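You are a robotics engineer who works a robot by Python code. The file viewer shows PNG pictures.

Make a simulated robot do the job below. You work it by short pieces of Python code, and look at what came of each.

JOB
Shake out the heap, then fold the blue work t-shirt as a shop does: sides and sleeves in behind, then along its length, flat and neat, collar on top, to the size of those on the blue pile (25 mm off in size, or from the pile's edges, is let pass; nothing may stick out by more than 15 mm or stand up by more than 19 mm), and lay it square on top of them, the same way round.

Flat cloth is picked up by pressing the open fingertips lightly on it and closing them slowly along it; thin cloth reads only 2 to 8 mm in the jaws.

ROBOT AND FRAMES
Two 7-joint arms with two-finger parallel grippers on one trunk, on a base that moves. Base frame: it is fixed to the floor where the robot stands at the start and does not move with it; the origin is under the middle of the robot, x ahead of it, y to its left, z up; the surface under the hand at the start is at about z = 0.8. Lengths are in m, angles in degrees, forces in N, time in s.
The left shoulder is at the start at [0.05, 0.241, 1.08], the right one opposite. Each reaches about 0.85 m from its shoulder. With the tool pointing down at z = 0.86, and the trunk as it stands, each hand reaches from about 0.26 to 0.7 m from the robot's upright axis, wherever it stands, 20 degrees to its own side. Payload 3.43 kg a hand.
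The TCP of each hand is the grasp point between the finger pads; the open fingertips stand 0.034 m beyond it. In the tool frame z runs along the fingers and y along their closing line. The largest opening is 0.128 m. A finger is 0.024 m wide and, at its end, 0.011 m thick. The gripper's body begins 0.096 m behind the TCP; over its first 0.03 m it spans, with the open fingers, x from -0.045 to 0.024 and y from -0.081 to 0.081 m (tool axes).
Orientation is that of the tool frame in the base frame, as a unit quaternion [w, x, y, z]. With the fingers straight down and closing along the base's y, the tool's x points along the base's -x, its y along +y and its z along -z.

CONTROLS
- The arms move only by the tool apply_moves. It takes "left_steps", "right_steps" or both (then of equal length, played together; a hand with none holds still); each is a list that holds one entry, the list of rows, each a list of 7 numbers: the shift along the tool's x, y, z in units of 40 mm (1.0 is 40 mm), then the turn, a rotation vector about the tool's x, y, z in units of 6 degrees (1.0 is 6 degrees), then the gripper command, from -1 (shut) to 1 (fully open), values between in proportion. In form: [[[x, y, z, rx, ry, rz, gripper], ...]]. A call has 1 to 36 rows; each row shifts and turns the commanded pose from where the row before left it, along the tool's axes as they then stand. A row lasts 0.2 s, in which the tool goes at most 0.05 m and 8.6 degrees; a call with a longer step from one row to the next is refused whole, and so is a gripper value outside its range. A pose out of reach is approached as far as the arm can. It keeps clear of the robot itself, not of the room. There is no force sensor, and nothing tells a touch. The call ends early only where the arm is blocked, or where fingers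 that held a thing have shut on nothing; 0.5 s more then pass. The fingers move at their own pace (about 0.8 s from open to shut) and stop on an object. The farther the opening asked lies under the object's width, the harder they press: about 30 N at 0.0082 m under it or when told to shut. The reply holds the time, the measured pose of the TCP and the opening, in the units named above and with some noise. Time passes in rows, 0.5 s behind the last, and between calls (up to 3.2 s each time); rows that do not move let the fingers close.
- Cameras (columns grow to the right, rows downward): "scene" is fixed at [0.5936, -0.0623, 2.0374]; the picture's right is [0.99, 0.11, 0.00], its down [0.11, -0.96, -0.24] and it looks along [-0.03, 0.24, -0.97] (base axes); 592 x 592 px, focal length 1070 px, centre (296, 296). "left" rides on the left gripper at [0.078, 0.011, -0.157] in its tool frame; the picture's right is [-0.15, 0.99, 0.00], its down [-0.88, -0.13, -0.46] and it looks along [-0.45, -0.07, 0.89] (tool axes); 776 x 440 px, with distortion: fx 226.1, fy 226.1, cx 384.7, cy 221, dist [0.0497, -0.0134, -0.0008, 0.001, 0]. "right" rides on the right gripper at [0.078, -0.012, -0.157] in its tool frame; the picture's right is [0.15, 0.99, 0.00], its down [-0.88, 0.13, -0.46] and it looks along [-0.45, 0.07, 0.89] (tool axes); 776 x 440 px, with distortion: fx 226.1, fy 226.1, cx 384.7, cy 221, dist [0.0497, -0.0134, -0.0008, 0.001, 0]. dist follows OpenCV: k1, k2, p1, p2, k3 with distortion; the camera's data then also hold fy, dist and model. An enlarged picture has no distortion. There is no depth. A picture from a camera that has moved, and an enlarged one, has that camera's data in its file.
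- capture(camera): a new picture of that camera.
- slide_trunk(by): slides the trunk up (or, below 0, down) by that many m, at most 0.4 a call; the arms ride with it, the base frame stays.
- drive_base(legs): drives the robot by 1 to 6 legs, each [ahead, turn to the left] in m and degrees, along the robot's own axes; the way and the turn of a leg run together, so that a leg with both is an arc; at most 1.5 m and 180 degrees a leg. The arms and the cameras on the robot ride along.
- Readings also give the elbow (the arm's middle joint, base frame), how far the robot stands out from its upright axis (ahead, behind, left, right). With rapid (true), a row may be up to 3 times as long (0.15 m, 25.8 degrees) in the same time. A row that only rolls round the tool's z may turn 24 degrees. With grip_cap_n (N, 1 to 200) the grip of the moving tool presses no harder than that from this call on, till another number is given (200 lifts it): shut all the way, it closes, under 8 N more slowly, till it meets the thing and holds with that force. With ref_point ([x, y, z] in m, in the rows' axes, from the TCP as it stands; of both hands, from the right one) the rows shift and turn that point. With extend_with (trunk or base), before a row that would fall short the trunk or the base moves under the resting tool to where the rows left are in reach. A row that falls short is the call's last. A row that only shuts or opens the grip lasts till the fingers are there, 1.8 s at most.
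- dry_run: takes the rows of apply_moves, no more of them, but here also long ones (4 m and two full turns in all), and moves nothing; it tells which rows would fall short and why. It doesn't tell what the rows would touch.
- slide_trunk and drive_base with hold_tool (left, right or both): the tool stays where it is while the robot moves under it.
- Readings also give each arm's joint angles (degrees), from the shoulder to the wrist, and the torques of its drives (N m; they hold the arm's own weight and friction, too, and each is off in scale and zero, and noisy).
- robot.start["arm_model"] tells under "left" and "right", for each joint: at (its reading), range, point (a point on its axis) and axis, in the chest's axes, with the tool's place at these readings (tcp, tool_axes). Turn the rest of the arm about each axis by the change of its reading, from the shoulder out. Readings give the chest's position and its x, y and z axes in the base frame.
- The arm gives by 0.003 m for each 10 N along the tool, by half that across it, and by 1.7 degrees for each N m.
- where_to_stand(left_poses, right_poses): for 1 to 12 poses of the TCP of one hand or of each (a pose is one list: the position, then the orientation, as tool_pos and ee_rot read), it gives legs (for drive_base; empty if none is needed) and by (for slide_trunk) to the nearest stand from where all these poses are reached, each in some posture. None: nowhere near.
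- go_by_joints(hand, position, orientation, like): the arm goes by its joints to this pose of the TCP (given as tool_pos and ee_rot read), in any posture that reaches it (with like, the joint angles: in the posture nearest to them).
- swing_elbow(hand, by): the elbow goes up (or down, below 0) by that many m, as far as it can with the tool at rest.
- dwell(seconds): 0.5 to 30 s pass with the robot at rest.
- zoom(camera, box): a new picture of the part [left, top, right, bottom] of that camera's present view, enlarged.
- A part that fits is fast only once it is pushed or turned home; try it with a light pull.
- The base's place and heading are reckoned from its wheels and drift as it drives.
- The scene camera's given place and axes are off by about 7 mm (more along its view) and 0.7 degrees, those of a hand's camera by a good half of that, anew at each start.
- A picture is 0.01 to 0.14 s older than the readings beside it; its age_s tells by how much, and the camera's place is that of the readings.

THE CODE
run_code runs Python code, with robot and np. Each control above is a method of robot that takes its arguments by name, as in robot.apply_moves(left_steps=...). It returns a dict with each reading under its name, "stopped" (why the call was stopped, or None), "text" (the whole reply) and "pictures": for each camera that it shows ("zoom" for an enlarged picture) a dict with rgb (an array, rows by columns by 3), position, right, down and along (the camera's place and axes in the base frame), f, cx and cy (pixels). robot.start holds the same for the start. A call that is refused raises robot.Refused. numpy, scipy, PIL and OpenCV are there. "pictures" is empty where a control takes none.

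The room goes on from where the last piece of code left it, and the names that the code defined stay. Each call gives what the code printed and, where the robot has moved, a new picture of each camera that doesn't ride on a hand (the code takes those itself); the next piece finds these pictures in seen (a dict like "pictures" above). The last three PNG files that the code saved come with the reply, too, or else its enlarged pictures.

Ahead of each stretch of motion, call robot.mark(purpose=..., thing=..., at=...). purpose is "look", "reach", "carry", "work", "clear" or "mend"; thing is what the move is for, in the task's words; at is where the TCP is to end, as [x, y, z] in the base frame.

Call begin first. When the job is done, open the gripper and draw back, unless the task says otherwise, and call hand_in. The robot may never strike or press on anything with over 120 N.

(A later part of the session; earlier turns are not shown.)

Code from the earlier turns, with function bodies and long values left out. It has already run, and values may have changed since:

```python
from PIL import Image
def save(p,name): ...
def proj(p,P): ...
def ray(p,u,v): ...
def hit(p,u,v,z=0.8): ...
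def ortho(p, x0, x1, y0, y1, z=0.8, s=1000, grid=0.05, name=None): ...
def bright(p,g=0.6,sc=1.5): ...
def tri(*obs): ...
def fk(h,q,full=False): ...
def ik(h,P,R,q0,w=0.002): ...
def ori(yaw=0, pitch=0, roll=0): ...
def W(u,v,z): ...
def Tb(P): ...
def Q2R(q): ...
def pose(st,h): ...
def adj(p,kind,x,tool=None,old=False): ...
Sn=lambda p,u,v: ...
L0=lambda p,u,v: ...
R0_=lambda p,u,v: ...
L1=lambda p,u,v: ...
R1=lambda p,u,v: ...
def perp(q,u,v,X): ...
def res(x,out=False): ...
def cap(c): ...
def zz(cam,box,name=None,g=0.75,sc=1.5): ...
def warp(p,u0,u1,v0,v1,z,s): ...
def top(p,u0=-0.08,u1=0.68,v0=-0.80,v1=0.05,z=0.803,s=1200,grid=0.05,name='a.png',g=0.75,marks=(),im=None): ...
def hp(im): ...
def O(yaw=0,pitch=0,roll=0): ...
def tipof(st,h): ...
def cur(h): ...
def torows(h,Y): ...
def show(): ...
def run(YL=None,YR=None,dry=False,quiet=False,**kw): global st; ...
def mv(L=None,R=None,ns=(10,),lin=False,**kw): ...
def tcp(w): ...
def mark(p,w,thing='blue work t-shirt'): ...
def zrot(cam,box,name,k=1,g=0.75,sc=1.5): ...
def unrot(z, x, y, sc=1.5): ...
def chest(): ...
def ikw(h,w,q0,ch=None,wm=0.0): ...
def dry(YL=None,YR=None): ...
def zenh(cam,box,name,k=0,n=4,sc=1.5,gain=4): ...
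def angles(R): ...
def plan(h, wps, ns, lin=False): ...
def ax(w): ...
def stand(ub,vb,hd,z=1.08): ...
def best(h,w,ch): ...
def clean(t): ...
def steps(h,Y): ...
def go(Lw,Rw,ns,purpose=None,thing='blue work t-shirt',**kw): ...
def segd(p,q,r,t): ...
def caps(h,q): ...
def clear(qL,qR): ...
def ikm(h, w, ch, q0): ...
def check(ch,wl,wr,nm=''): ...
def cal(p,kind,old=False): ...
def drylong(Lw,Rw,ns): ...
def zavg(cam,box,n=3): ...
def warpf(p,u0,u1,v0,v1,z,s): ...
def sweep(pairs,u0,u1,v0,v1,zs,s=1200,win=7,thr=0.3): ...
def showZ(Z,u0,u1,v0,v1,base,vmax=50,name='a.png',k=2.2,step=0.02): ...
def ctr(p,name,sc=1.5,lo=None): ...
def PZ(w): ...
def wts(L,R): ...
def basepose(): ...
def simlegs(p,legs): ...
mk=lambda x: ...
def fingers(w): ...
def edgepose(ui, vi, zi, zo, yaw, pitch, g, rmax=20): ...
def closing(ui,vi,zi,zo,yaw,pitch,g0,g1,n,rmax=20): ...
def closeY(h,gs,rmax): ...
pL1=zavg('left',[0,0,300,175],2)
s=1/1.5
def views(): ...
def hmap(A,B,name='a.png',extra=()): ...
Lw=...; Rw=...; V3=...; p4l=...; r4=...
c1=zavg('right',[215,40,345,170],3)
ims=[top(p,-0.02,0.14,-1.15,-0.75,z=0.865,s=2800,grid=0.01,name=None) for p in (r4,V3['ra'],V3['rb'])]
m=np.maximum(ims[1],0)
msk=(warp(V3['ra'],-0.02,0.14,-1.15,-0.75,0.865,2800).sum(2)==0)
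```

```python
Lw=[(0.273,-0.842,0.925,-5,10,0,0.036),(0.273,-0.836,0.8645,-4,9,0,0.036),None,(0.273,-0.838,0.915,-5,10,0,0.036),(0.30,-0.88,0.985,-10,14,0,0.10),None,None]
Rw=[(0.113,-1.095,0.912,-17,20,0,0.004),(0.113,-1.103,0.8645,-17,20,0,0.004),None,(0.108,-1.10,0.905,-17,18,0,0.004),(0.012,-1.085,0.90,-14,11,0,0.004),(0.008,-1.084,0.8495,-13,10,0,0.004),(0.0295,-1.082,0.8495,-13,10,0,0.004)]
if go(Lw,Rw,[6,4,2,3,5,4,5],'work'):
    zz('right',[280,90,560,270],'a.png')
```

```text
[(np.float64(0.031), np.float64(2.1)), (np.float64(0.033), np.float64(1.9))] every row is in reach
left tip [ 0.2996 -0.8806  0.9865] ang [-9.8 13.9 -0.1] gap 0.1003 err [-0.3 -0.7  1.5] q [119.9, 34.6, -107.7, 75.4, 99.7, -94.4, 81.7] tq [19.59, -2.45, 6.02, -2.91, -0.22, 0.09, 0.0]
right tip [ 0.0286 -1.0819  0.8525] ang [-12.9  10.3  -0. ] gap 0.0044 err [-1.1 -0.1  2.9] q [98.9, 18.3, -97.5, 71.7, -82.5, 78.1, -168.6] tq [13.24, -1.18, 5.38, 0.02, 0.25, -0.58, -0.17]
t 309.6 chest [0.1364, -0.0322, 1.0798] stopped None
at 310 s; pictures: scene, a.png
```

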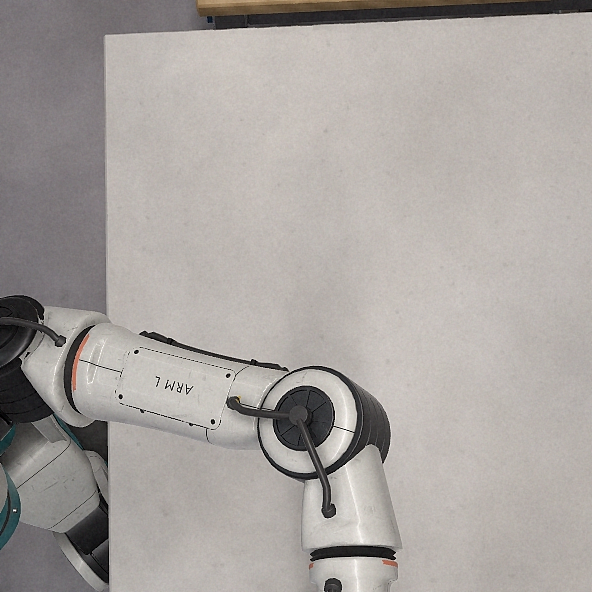

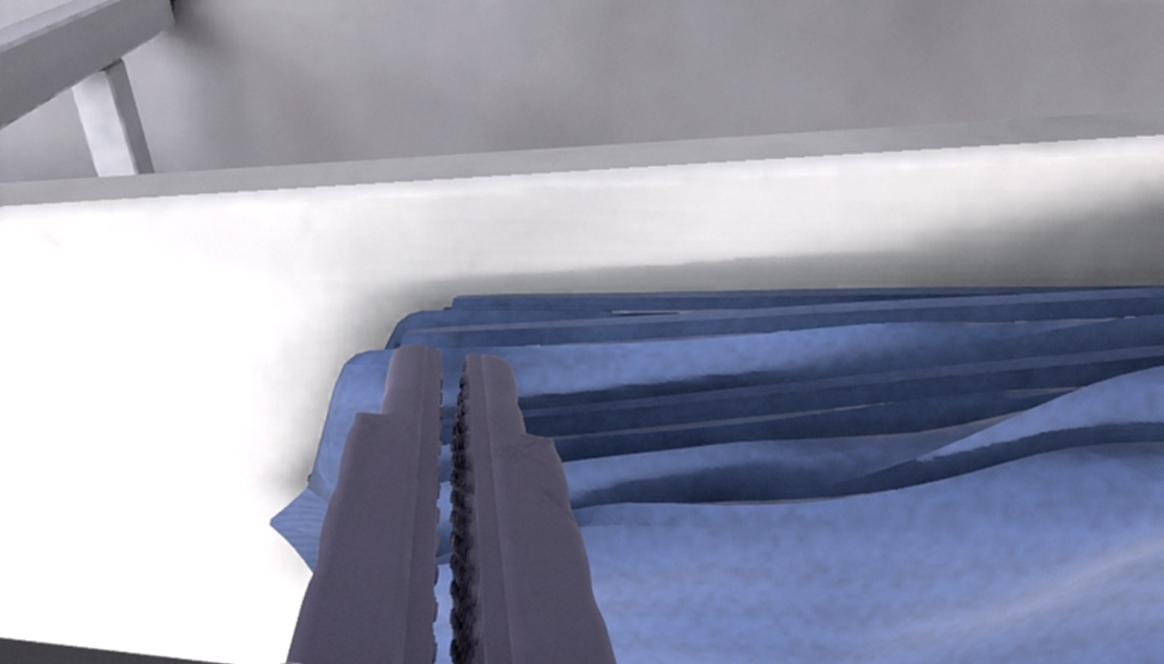

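```python
pr=cap('right'); save(pr,'a.png'); l5=zavg('left',[130,0,560,240],2); Image.fromarray(bright(l5,0.7,1.5)).save('b.png')
r5=zavg('right',[300,110,776,300],2)
ims=[top(p,-0.02,0.34,-1.17,-0.73,z=0.875,s=1600,grid=0.02,name=None) for p in (p4l,l5)]
Image.fromarray(np.hstack(ims)).save('c.png'); print(Tb(l5['position']),Tb(p4l['position']),Tb(pr['position']))
```

```text
[ 0.18546154 -0.84819341  1.15129464] [ 0.1781732  -0.91754102  1.15028686] [-0.07653552 -1.06804263  1.02278281]
at 313 s; pictures: a.png, b.png, c.png
```

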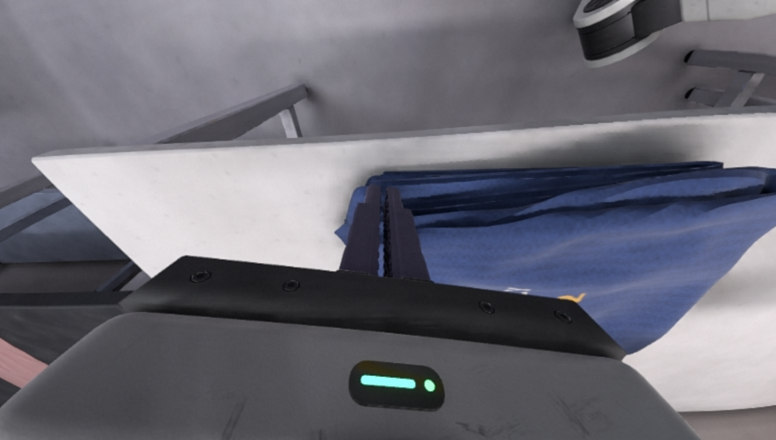

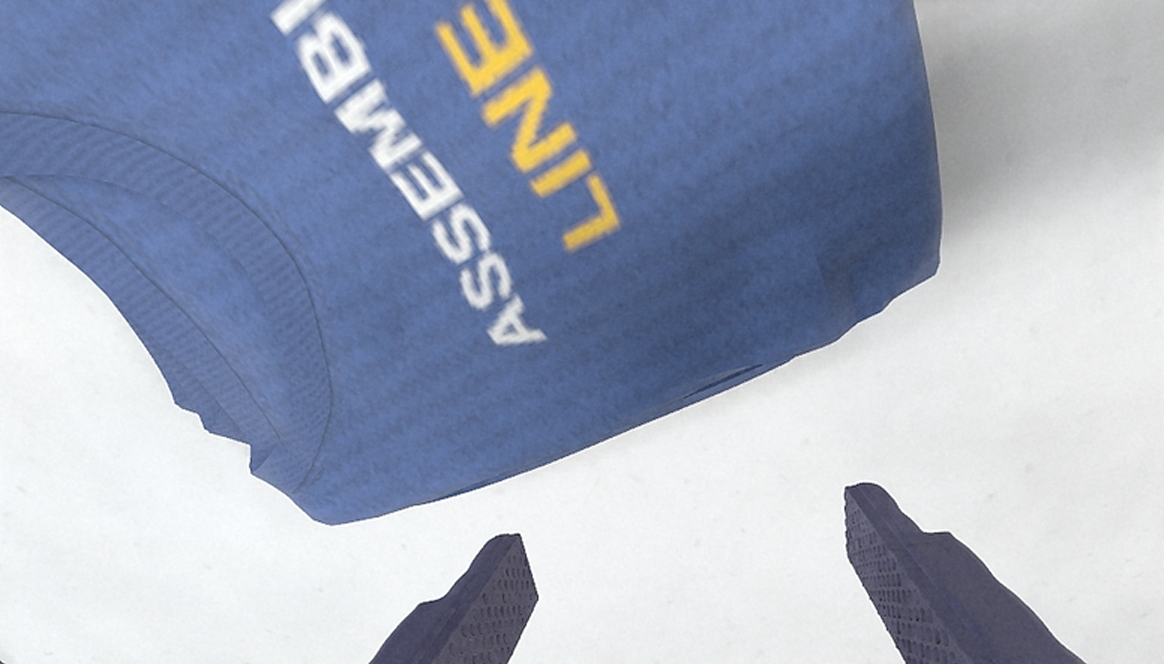

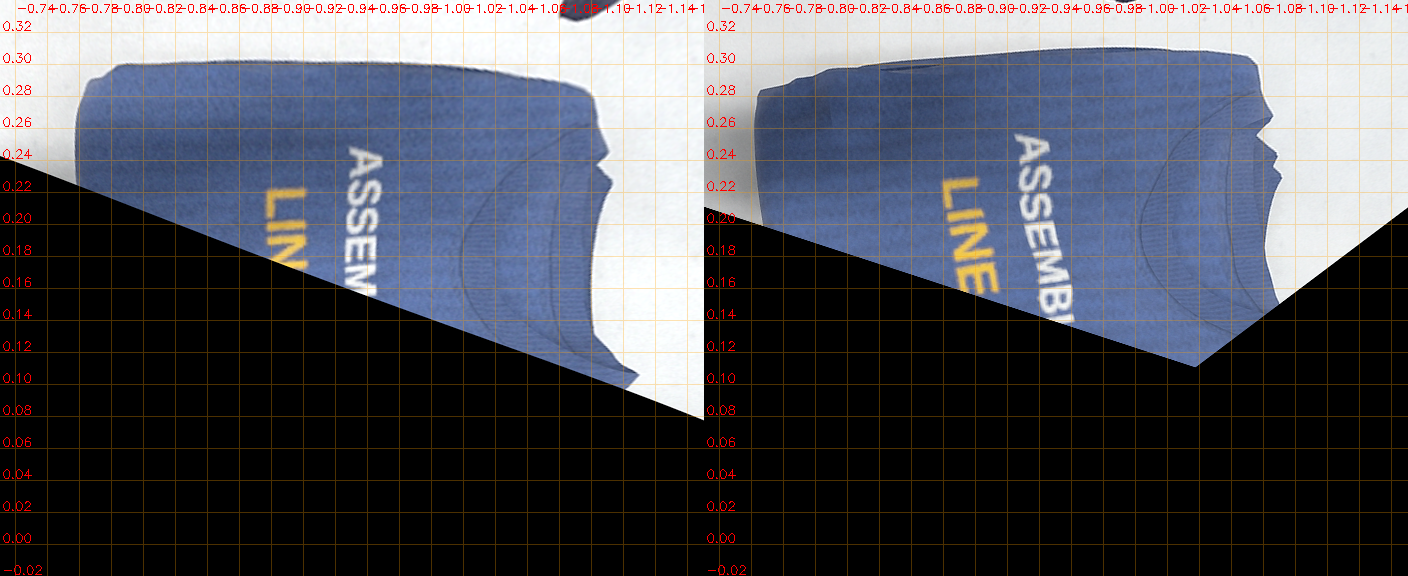

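```python
Rw=[(0.0085,-1.084,0.8495,-13,10,0,0.004)]
if go(None,Rw,[7],'mend',thing='blue pile'):
    zz('right',[280,90,560,270],'a.png'); l6=zavg('left',[130,0,560,240],2)
    ims=[top(p,-0.02,0.34,-1.17,-0.73,z=0.875,s=1600,grid=0.02,name=None) for p in (p4l,l6)]
    Image.fromarray(np.hstack(ims)).save('c.png')
```

```text
[(np.float64(0.004), np.float64(0.0))] every row is in reach
left tip [ 0.3    -0.881   0.9861] ang [-9.8 13.9 -0.1] gap 0.1003 err [ 0.2 -1.   1.1] q [119.9, 34.6, -107.7, 75.4, 99.7, -94.4, 81.7] tq [19.85, -1.91, 6.07, -2.44, -0.18, 0.03, 0.04]
right tip [ 0.0089 -1.0835  0.8497] ang [-12.8  10.2  -0. ] gap 0.0048 err [0.2 0.6 0.2] q [99.1, 22.3, -97.8, 76.8, -83.0, 77.8, -167.6] tq [16.55, 0.1, 6.87, -1.46, -0.05, -0.05, -0.18]
t 315.1 chest [0.1369, -0.0324, 1.0798] stopped None
at 315 s; pictures: scene, a.png, c.png
```

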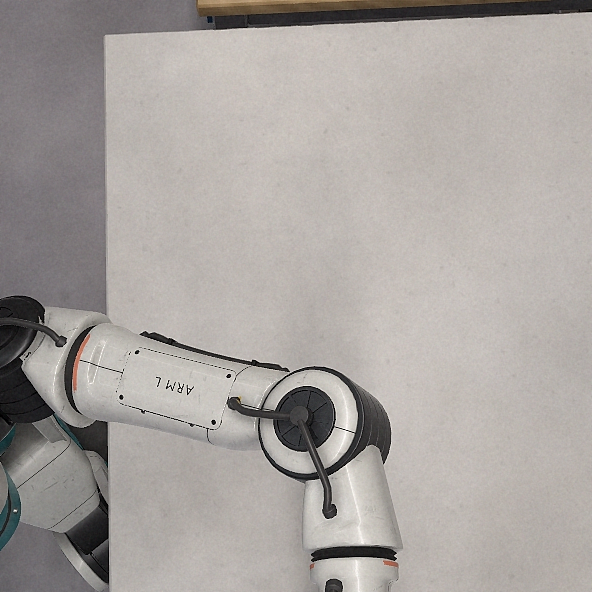

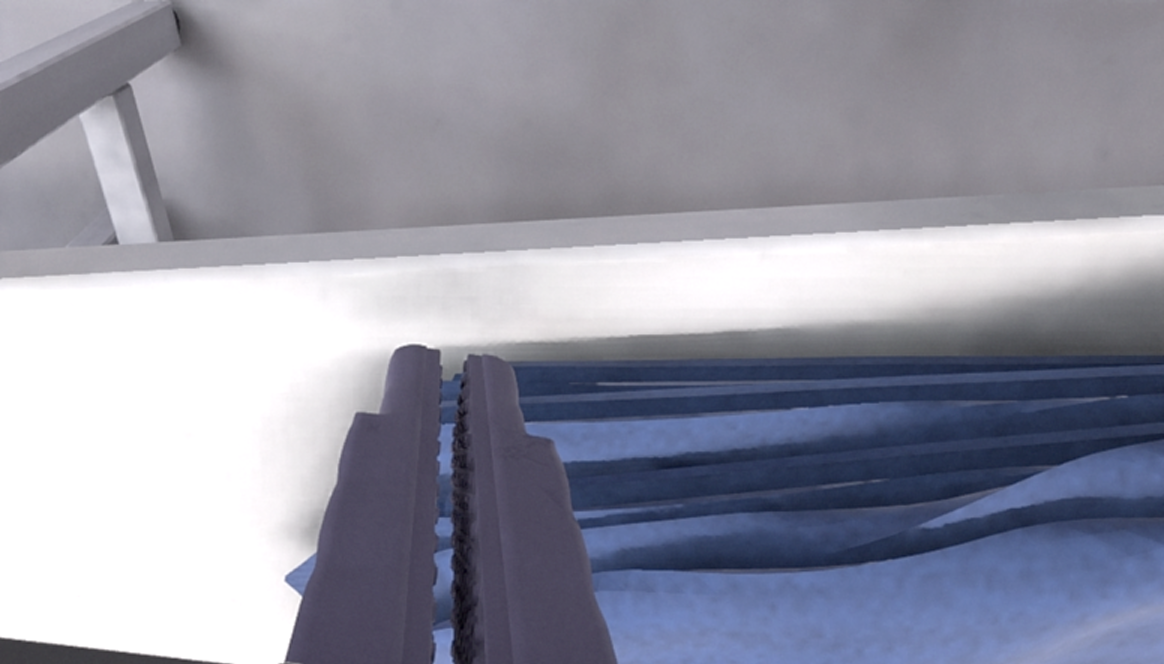

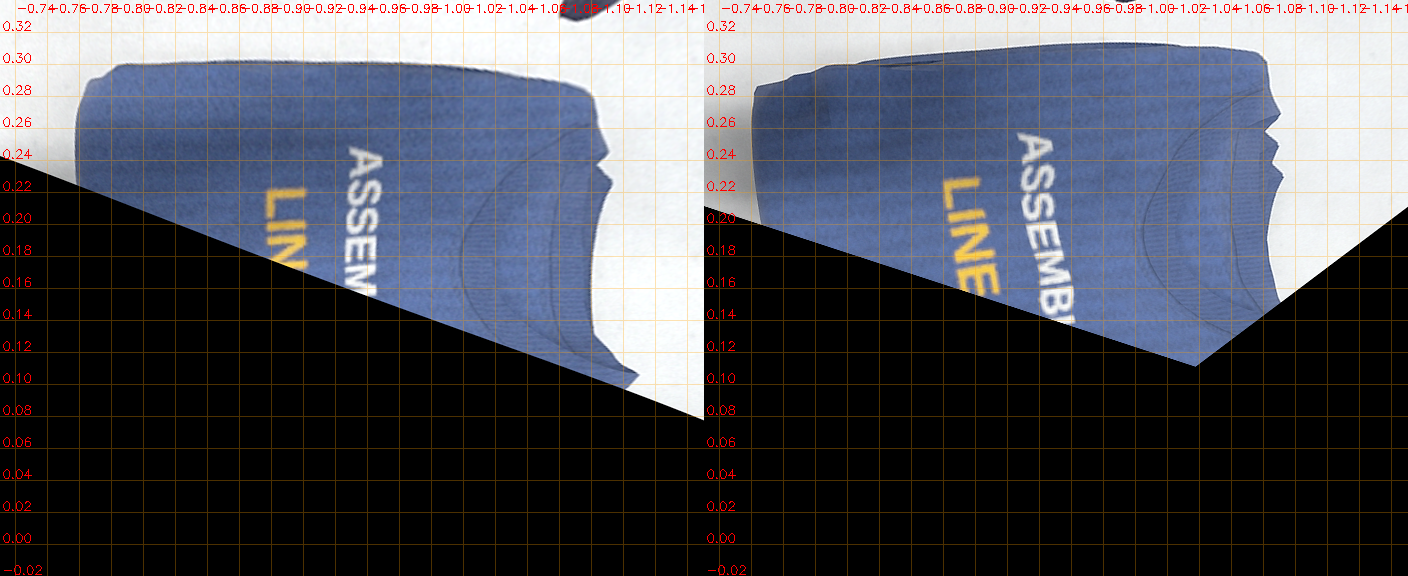

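```python
Rw=[(0.003,-1.08,0.90,-13,11,0,0.004),(0.075,-0.93,0.99,-8,17,0,0.075)]
if go(None,Rw,[3,7],'mend',thing='blue pile'):
    r6=zavg('right',[150,10,600,265],3); Image.fromarray(bright(r6,0.75,1.5)).save('a.png')
    top(r6,-0.02,0.16,-1.16,-0.74,z=0.85,s=2800,grid=0.01,name='b.png')
    l7=zavg('left',[160,90,300,200],3); Image.fromarray(bright(l7,0.7,1.5)).save('c.png'); print(Tb(r6['position']))
```

```text
[(np.float64(0.038), np.float64(1.5))] every row is in reach
left tip [ 0.2999 -0.881   0.9861] ang [-9.8 13.9 -0.1] gap 0.1003 err [ 0.1 -1.   1.1] q [120.0, 34.5, -107.7, 75.4, 99.7, -94.5, 81.7] tq [20.01, -1.49, 6.23, -2.31, -0.19, 0.09, 0.03]
right tip [ 0.0752 -0.9292  0.9901] ang [-7.8 17.  -0.1] gap 0.0755 err [0.  0.9 0.1] q [113.0, 9.5, -88.6, 82.8, -76.2, 82.8, -151.6] tq [13.63, 2.03, 6.96, -2.12, -0.2, -0.28, -0.15]
t 317.5 chest [0.1369, -0.0324, 1.0794] stopped None
[-0.0500942  -0.92211179  1.147604  ]
at 318 s; pictures: scene, a.png, b.png, c.png
```

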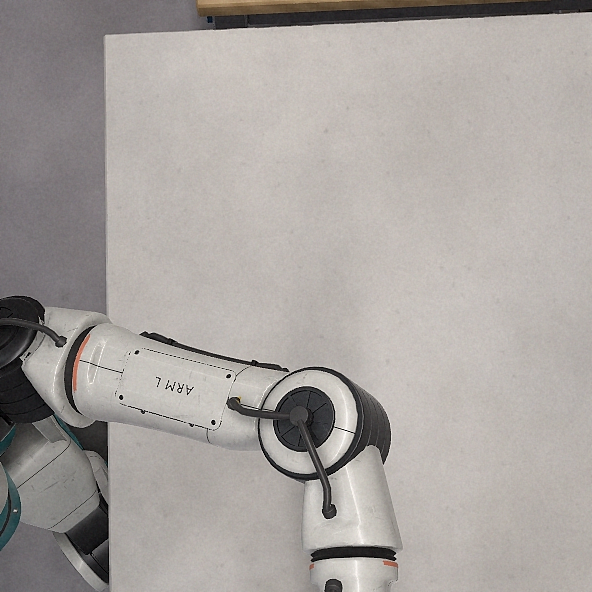

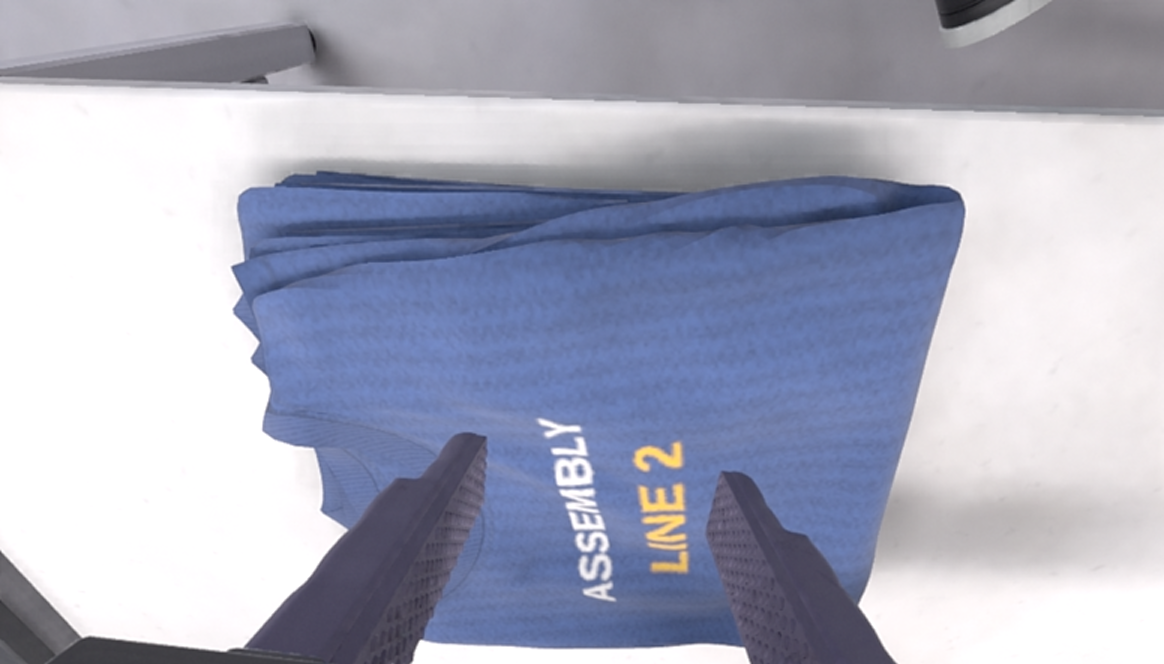

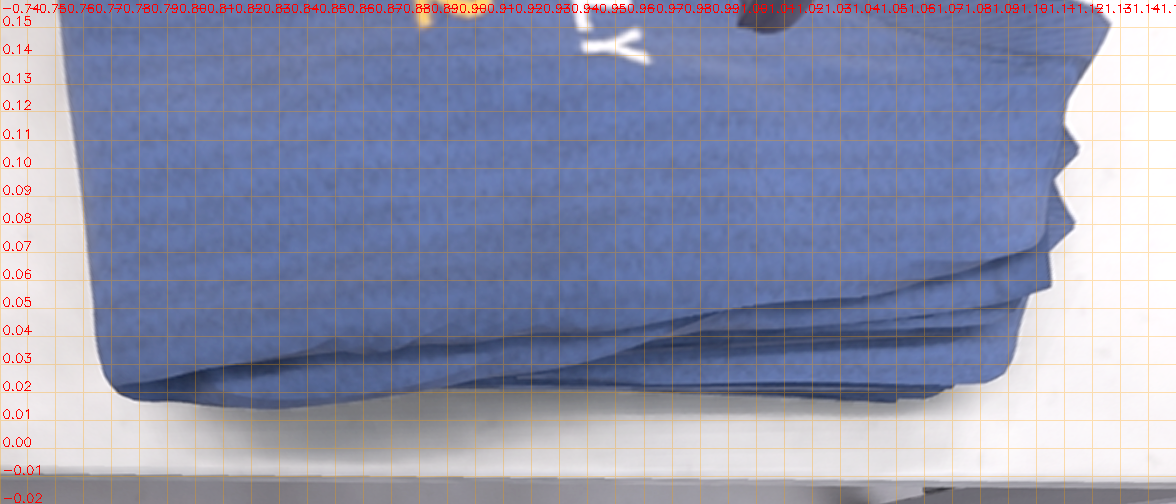

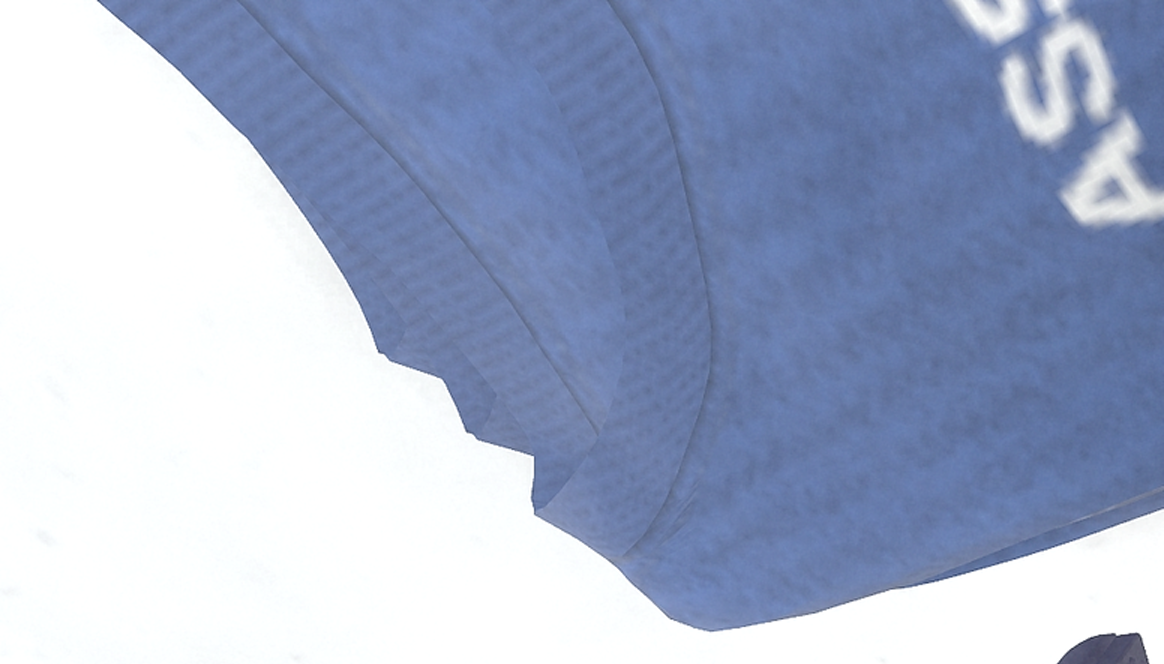

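```python
print('top far tip',Tb(hit(l7,467*s,432*s,0.8427)),'2nd far tip',Tb(hit(l7,379*s,352*s,0.8247)))
print('top near tip',Tb(hit(r6,251*s,359*s,0.8421)),'2nd near tip',Tb(hit(r6,233*s,311*s,0.824)))
print('before: top near tip',Tb(hit(c1,497*s,380*s,0.8421)), Tb(hit(c1,504*s,355*s,0.824)))
l8=zavg('left',[150,20,520,230],3); top(l8,0.18,0.36,-1.16,-0.72,z=0.85,s=2600,grid=0.01,name='a.png'); top(pL1,0.18,0.36,-1.16,-0.72,z=0.85,s=2600,grid=0.01,name='b.png')
print(Tb(l8['position']),Tb(pL1['position']))
```

```text
top far tip [ 0.25634164 -1.11745663  0.8427    ] 2nd far tip [ 0.23737727 -1.13664692  0.8247    ]
top near tip [ 0.11000271 -1.13021162  0.8421    ] 2nd near tip [ 0.09097558 -1.14112922  0.824     ]
before: top near tip [ 0.08501636 -1.13481135  0.8421    ] [ 0.08642826 -1.14109652  0.824     ]
[ 0.18579118 -0.84865206  1.15099384] [ 0.26379544 -0.47667968  1.16839595]
at 318 s; pictures: a.png, b.png
```

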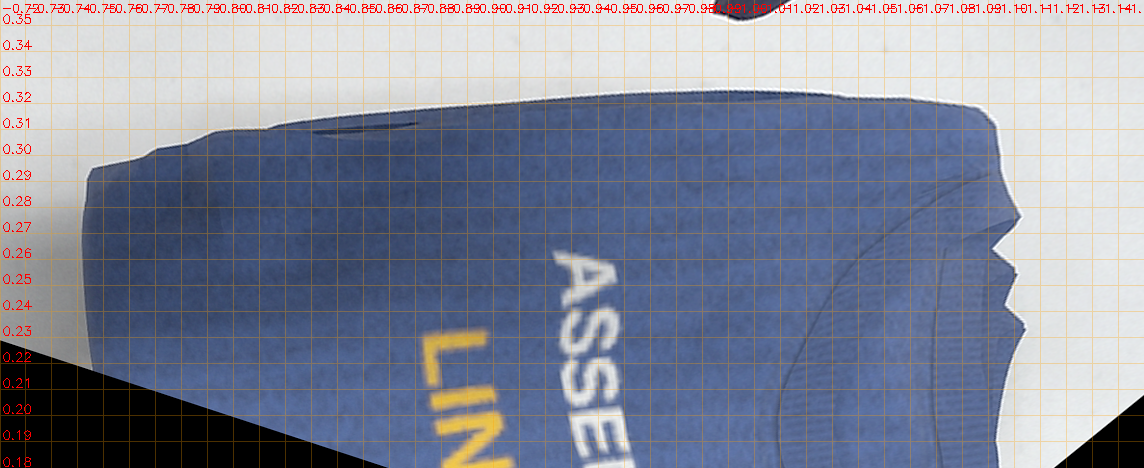

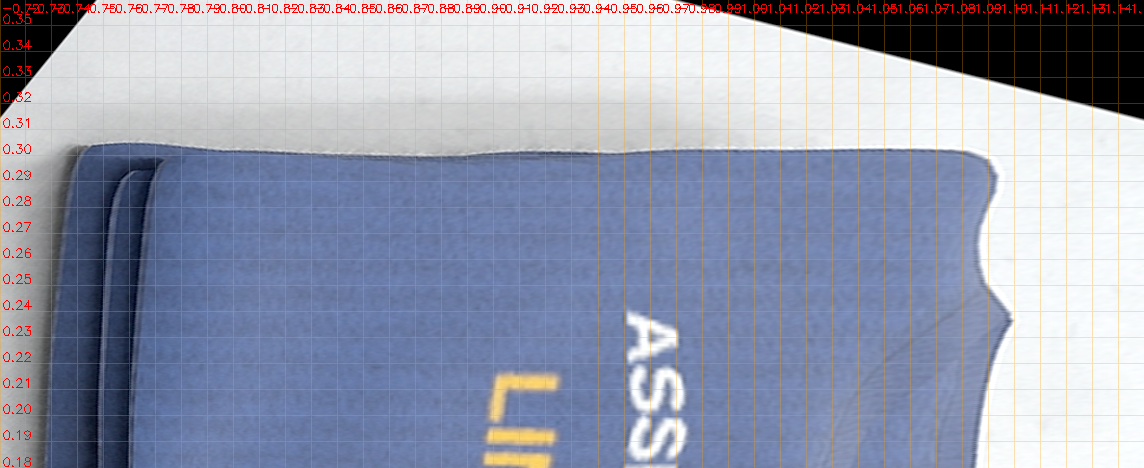

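```python
ori_=(0,-4,-28)
Lw=[(0.348,-0.985,0.92,-2,0,-22,0.004),(0.344,-0.995,0.8425,*ori_,0.004),(0.335,-1.003,0.8425,*ori_,0.004),(0.3215,-1.020,0.8425,*ori_,0.004)]
if go(Lw,None,[7,5,2,6],'mend',thing='blue pile'):
    r7=zavg('right',[150,10,600,265],2); top(r7,-0.02,0.16,-1.16,-0.74,z=0.85,s=2800,grid=0.01,name='b.png')
    zz('left',[230,60,560,260],'a.png',g=0.65)
```

```text
[(np.float64(0.025), np.float64(5.1))] every row is in reach
left tip [ 0.3208 -1.0207  0.8432] ang [ -0.1  -3.7 -27.8] gap 0.0048 err [-0.7 -1.   0.8] q [94.0, 32.4, -98.4, 54.2, 108.1, -61.2, 71.6] tq [23.98, -1.17, 6.14, -0.01, 0.37, 0.5, 0.09]
right tip [ 0.0752 -0.9296  0.9896] ang [-7.8 17.   0. ] gap 0.0755 err [ 0.1  0.4 -0.4] q [112.9, 9.6, -88.6, 82.9, -76.2, 82.8, -151.7] tq [14.09, 1.41, 6.52, -2.27, -0.17, -0.24, -0.12]
t 322.5 chest [0.137, -0.0324, 1.0793] stopped None
at 323 s; pictures: scene, b.png, a.png
```

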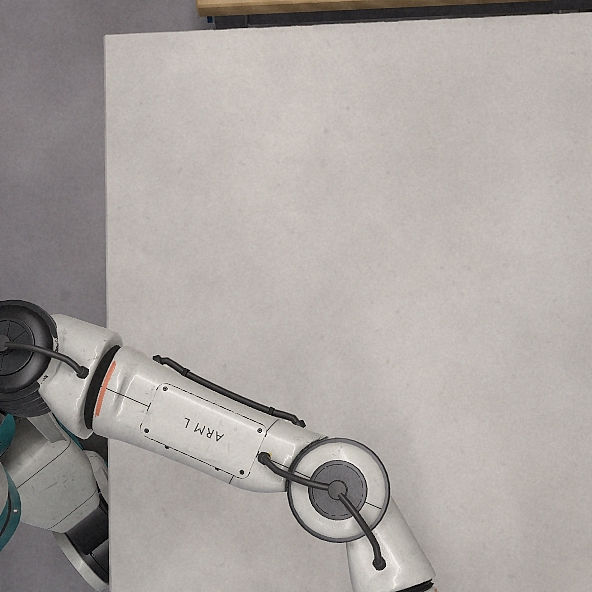

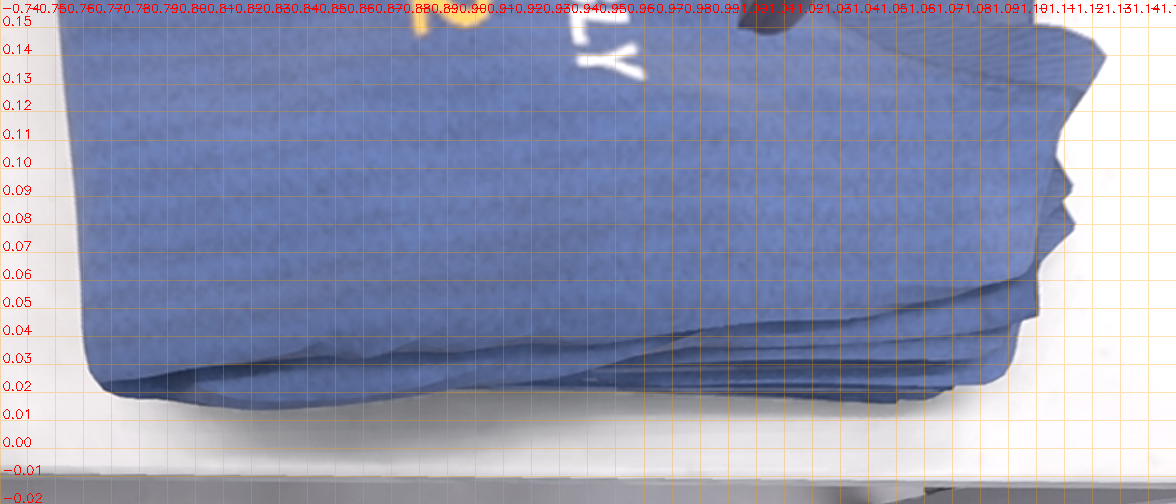

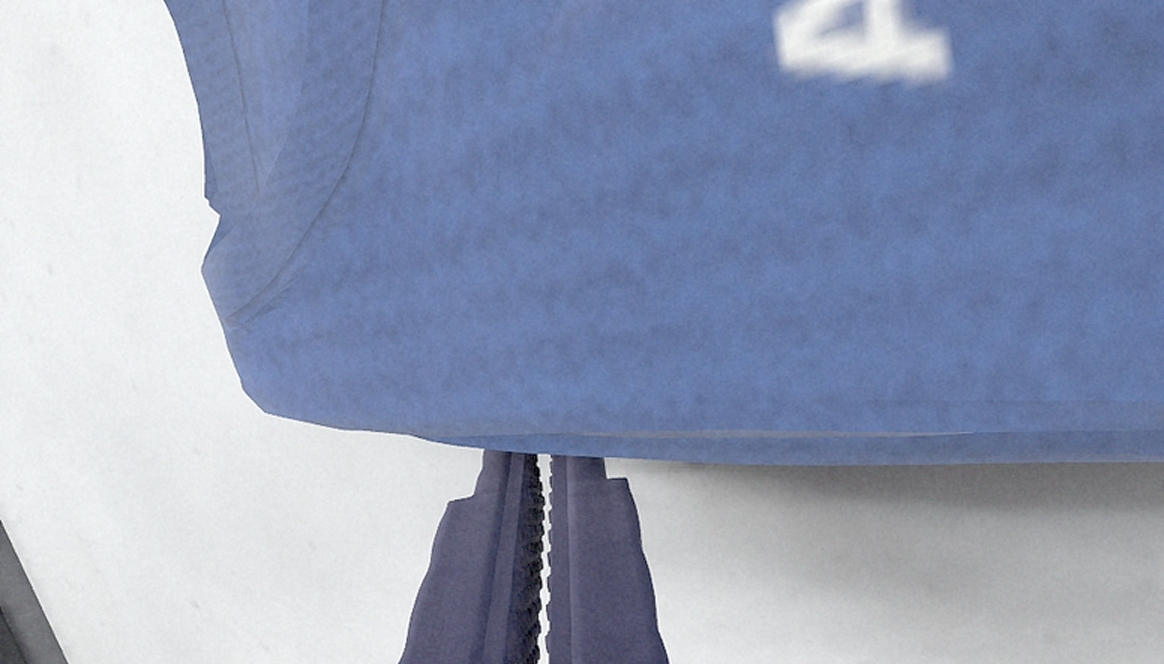

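```python
Lw=[(0.3145,-1.033,0.8425,*ori_,0.004)]
if go(Lw,None,[5],'mend',thing='blue pile'):
    r7=zavg('right',[150,10,600,265],2); top(r7,-0.02,0.16,-1.16,-0.74,z=0.85,s=2800,grid=0.01,name='b.png')
    c2=zavg('right',[215,40,345,200],2); Image.fromarray(bright(c2,0.75,1.5)).save('a.png')
```

```text
[(np.float64(0.004), np.float64(0.0))] every row is in reach
left tip [ 0.3132 -1.0338  0.8439] ang [ -0.1  -3.7 -27.8] gap 0.0048 err [-1.3 -1.1  1.5] q [93.7, 29.8, -97.9, 51.8, 107.9, -61.4, 71.8] tq [22.83, -1.47, 6.28, -0.75, 0.46, 0.3, -0.02]
right tip [ 0.0751 -0.9296  0.9896] ang [-7.8 17.   0. ] gap 0.0755 err [ 0.   0.4 -0.4] q [112.9, 9.6, -88.6, 82.9, -76.2, 82.8, -151.7] tq [14.13, 1.34, 6.89, -1.96, -0.18, -0.16, -0.16]
t 324.0 chest [0.137, -0.0324, 1.0793] stopped None
at 324 s; pictures: scene, b.png, a.png
```

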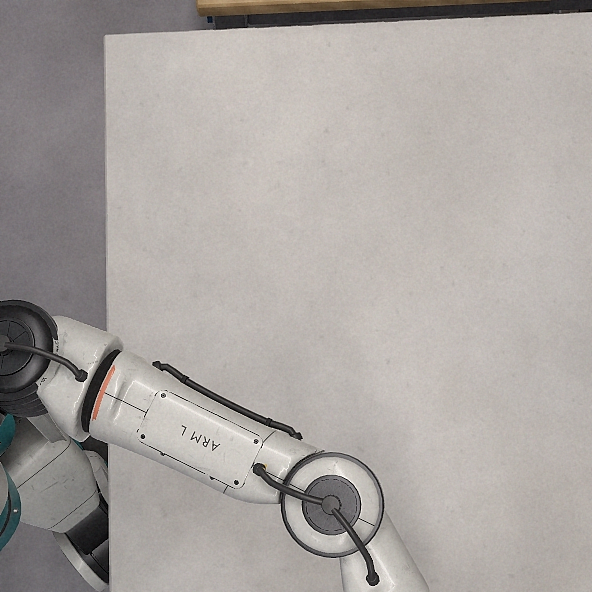

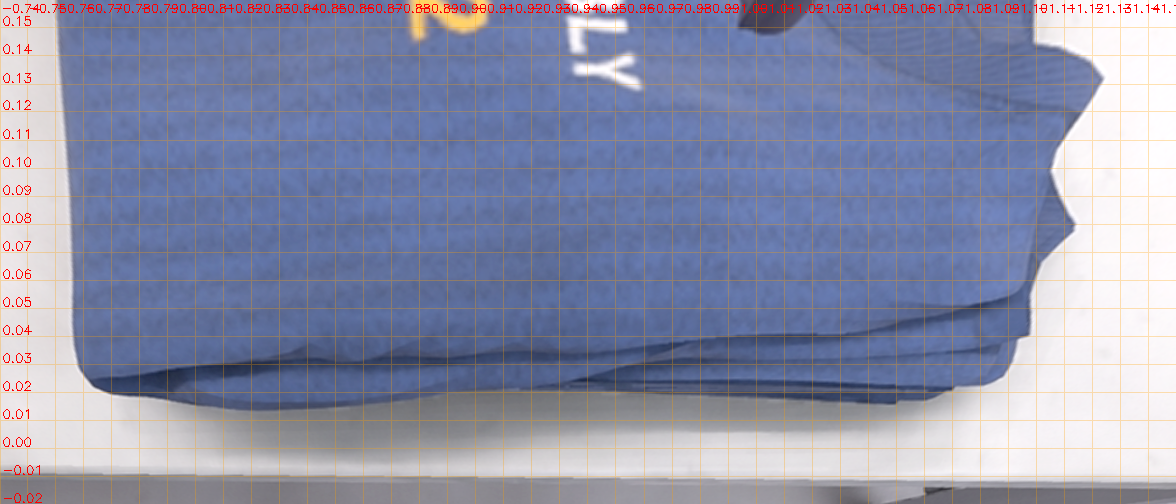

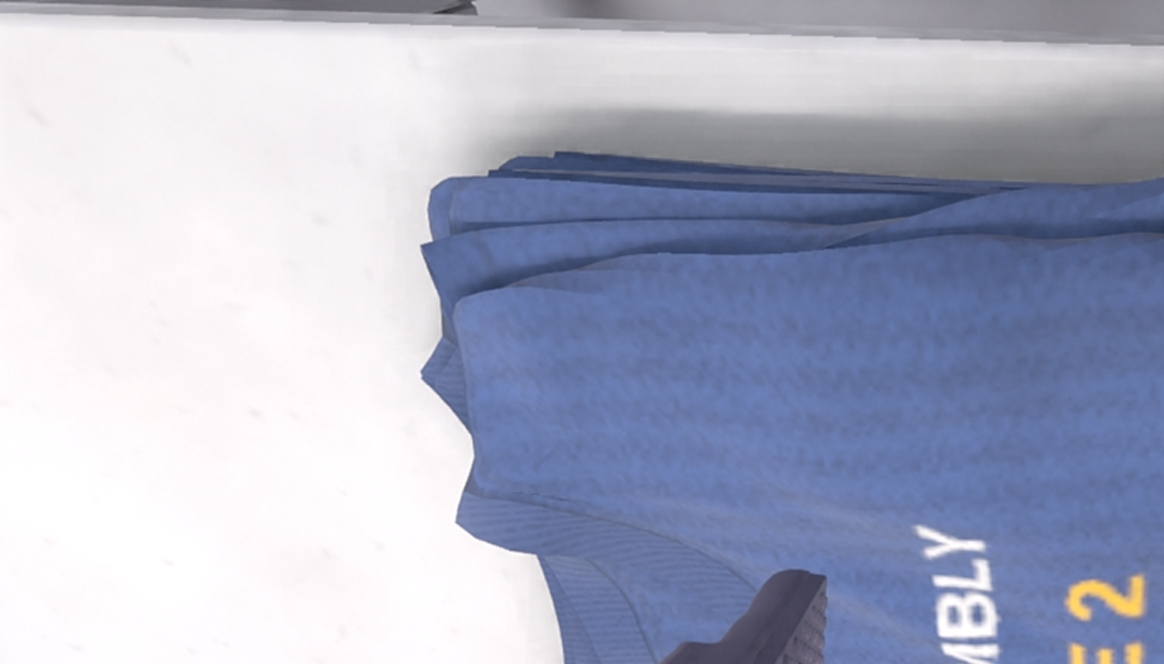

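```python
Lw=[(0.336,-1.02,0.86,0,-3,-28,0.004),(0.33,-0.95,0.935,0,0,-26,0.004),(0.19,-0.745,0.925,0,4,-28,0.004),(0.169,-0.728,0.837,0,4,-28,0.004),(0.169,-0.747,0.836,0,4,-28,0.004),(0.169,-0.7615,0.836,0,4,-28,0.004)]
if go(Lw,None,[2,4,9,5,3,5],'mend',thing='blue pile'):
    r7=zavg('right',[150,10,600,265],2); top(r7,-0.02,0.16,-1.16,-0.74,z=0.85,s=2800,grid=0.01,name='b.png')
    c2=zavg('right',[215,40,345,200],2); Image.fromarray(bright(c2,0.75,1.5)).save('a.png'); zz('left',[230,20,520,240],'c.png',g=0.65)
```

```text
[(np.float64(0.035), np.float64(1.0))] left hand would fall short: row 20 (row 20: joint 4 at its end; short by 0.01 m and 0.0 degrees; ; )
NOT RUN
at 324 s; pictures: scene
```

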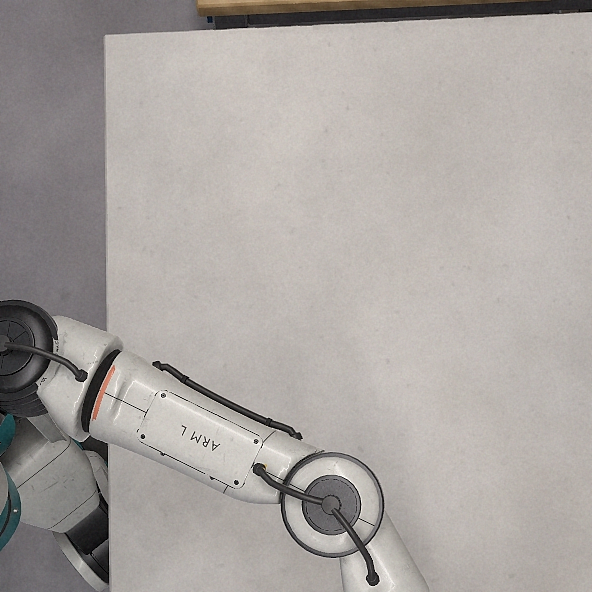

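```python
ok=False
for pt,ro in ((-3,-25),(-4,-22),(-5,-19)):
    o=(0,pt,ro)
    Lw=[(0.336,-1.02,0.86,0,-3,-28,0.004),(0.33,-0.95,0.935,0,-3,-26,0.004),(0.19,-0.752,0.925,*o,0.004),(0.171,-0.737,0.837,*o,0.004),(0.171,-0.7612,0.836,*o,0.004)]
    ok=go(Lw,None,[2,4,9,5,7],'mend',thing='blue pile')
    if ok: break
if ok:
    r7=zavg('right',[150,10,600,265],2); top(r7,-0.02,0.16,-1.16,-0.74,z=0.85,s=2800,grid=0.01,name='b.png')
    c2=zavg('right',[215,40,345,200],2); Image.fromarray(bright(c2,0.75,1.5)).save('a.png'); zz('left',[230,20,520,240],'c.png',g=0.65)
```

```text
[(np.float64(0.034), np.float64(0.6))] every row is in reach
left tip [ 0.1696 -0.7615  0.8371] ang [  0.1  -3.1 -25. ] gap 0.0044 err [-1.2 -0.5  1.1] q [107.1, 80.5, -107.8, 133.5, 86.7, -62.5, 107.7] tq [10.32, -2.55, 6.9, -0.37, -0.14, 0.94, 0.07]
right tip [ 0.0751 -0.9296  0.9898] ang [-7.8 17.   0. ] gap 0.0755 err [ 0.   0.4 -0.2] q [112.8, 9.6, -88.4, 82.9, -76.3, 82.9, -151.7] tq [14.05, 1.36, 6.36, -1.99, -0.21, -0.23, -0.15]
t 329.6 chest [0.1369, -0.0323, 1.0796] stopped None
at 330 s; pictures: scene, b.png, a.png, c.png
```

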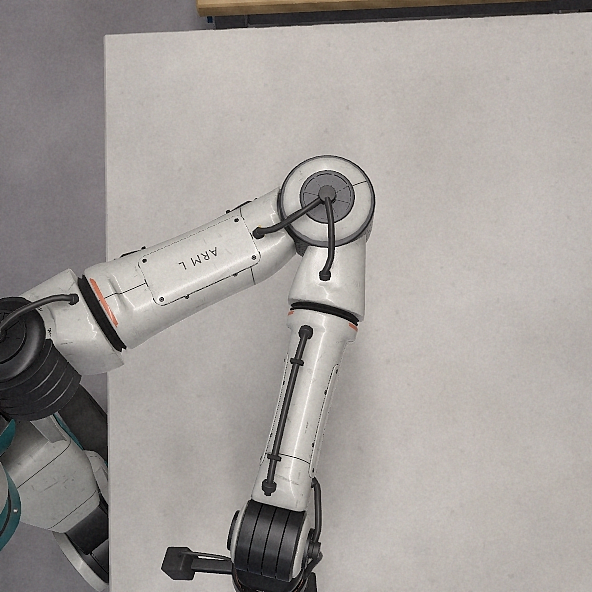

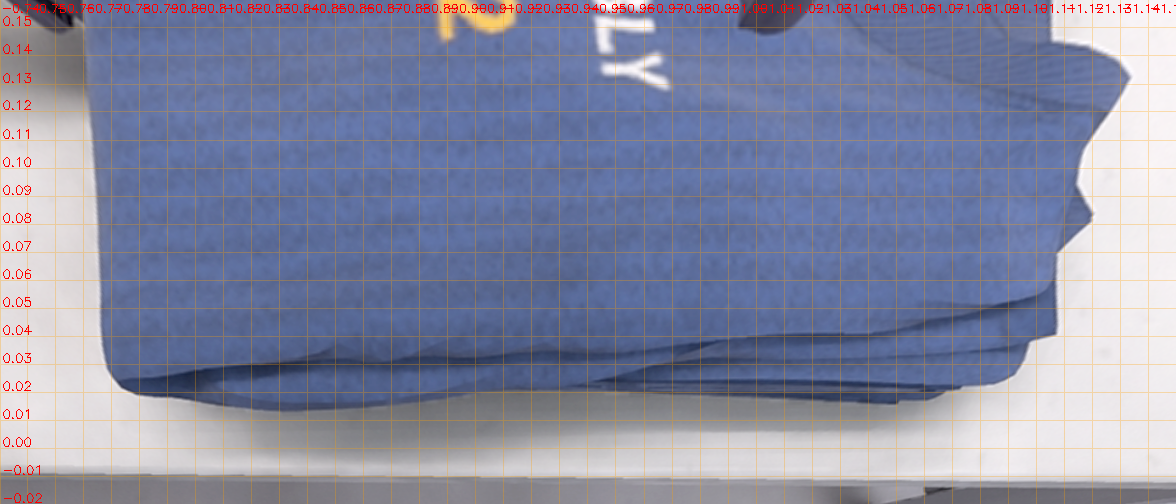

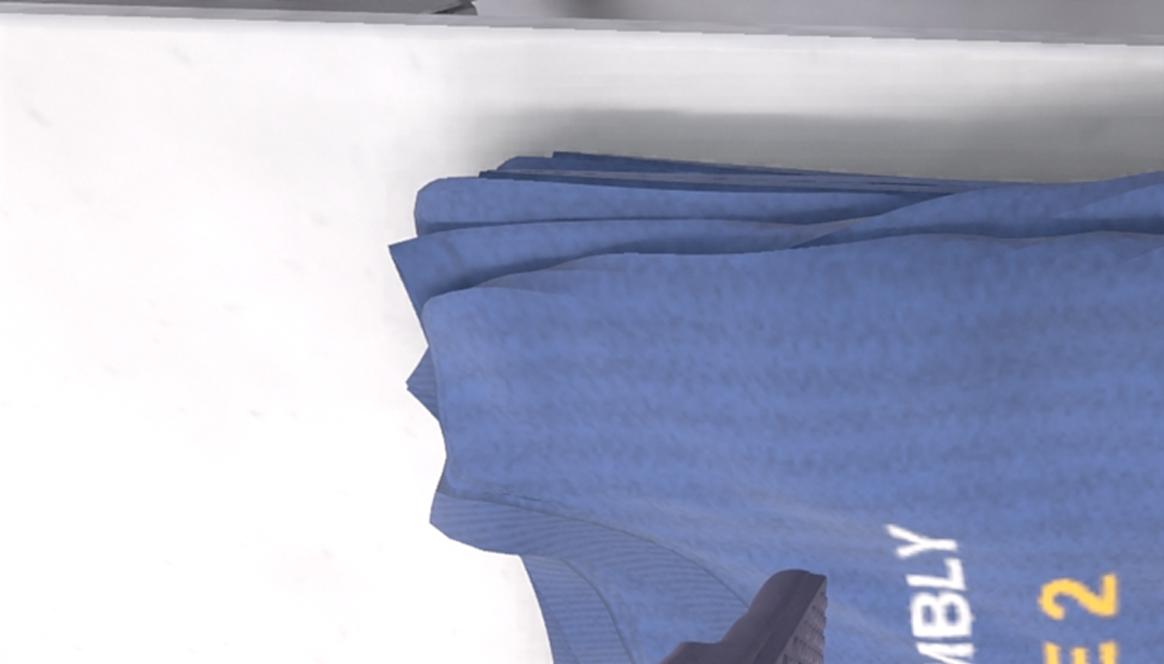

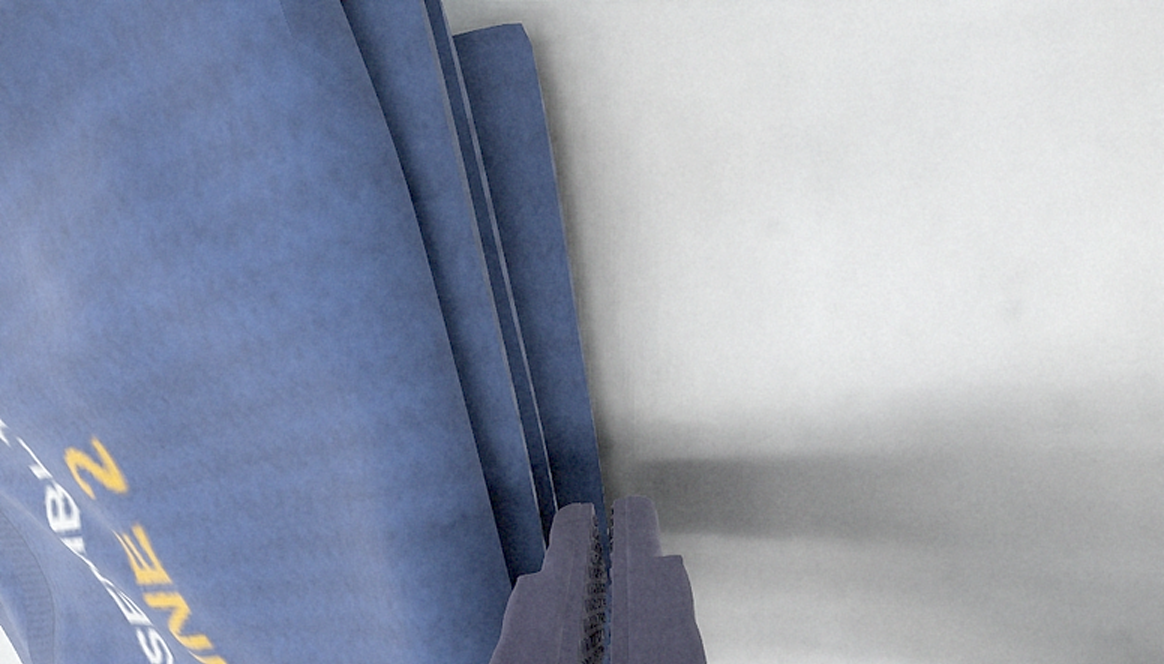

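```python
Lw=[(0.171,-0.742,0.85,0,-3,-25,0.004),(0.21,-0.76,0.95,-3,4,-16,0.04),(0.29,-0.86,0.99,-9,13,-3,0.09),None]
Rw=[(0.05,-0.905,0.975,-6,13,0,0.06),(-0.012,-0.848,0.90,-1,4,0,0.046),(-0.010,-0.845,0.857,0,3,0,0.046),(0.0165,-0.845,0.857,0,3,0,0.046)]
if go(Lw,Rw,[2,5,5,7],'work'):
    zz('right',[200,90,600,300],'a.png'); l9=zavg('left',[130,0,560,240],2)
    ims=[top(p,-0.02,0.34,-1.17,-0.73,z=0.875,s=1600,grid=0.02,name=None) for p in (p4l,l9)]
    Image.fromarray(np.hstack(ims)).save('c.png')
```

```text
[(np.float64(0.037), np.float64(4.3)), (np.float64(0.026), np.float64(2.8))] every row is in reach
left tip [ 0.2884 -0.8599  0.991 ] ang [-9.1 12.9 -3.1] gap 0.0898 err [-1.5 -0.1  1. ] q [118.7, 41.2, -101.4, 83.7, 97.8, -96.3, 86.0] tq [18.61, -2.32, 6.41, -2.05, -0.14, 0.08, 0.03]
right tip [ 0.0157 -0.8446  0.8572] ang [ 0.2  3.  -0.1] gap 0.0462 err [-0.8  0.3  0.2] q [105.3, 4.0, -96.9, 95.5, -77.1, 80.6, -144.8] tq [13.59, 0.97, 6.81, -2.33, -0.47, -0.24, -0.18]
t 333.9 chest [0.1367, -0.0324, 1.0793] stopped None
at 334 s; pictures: scene, a.png, c.png
```

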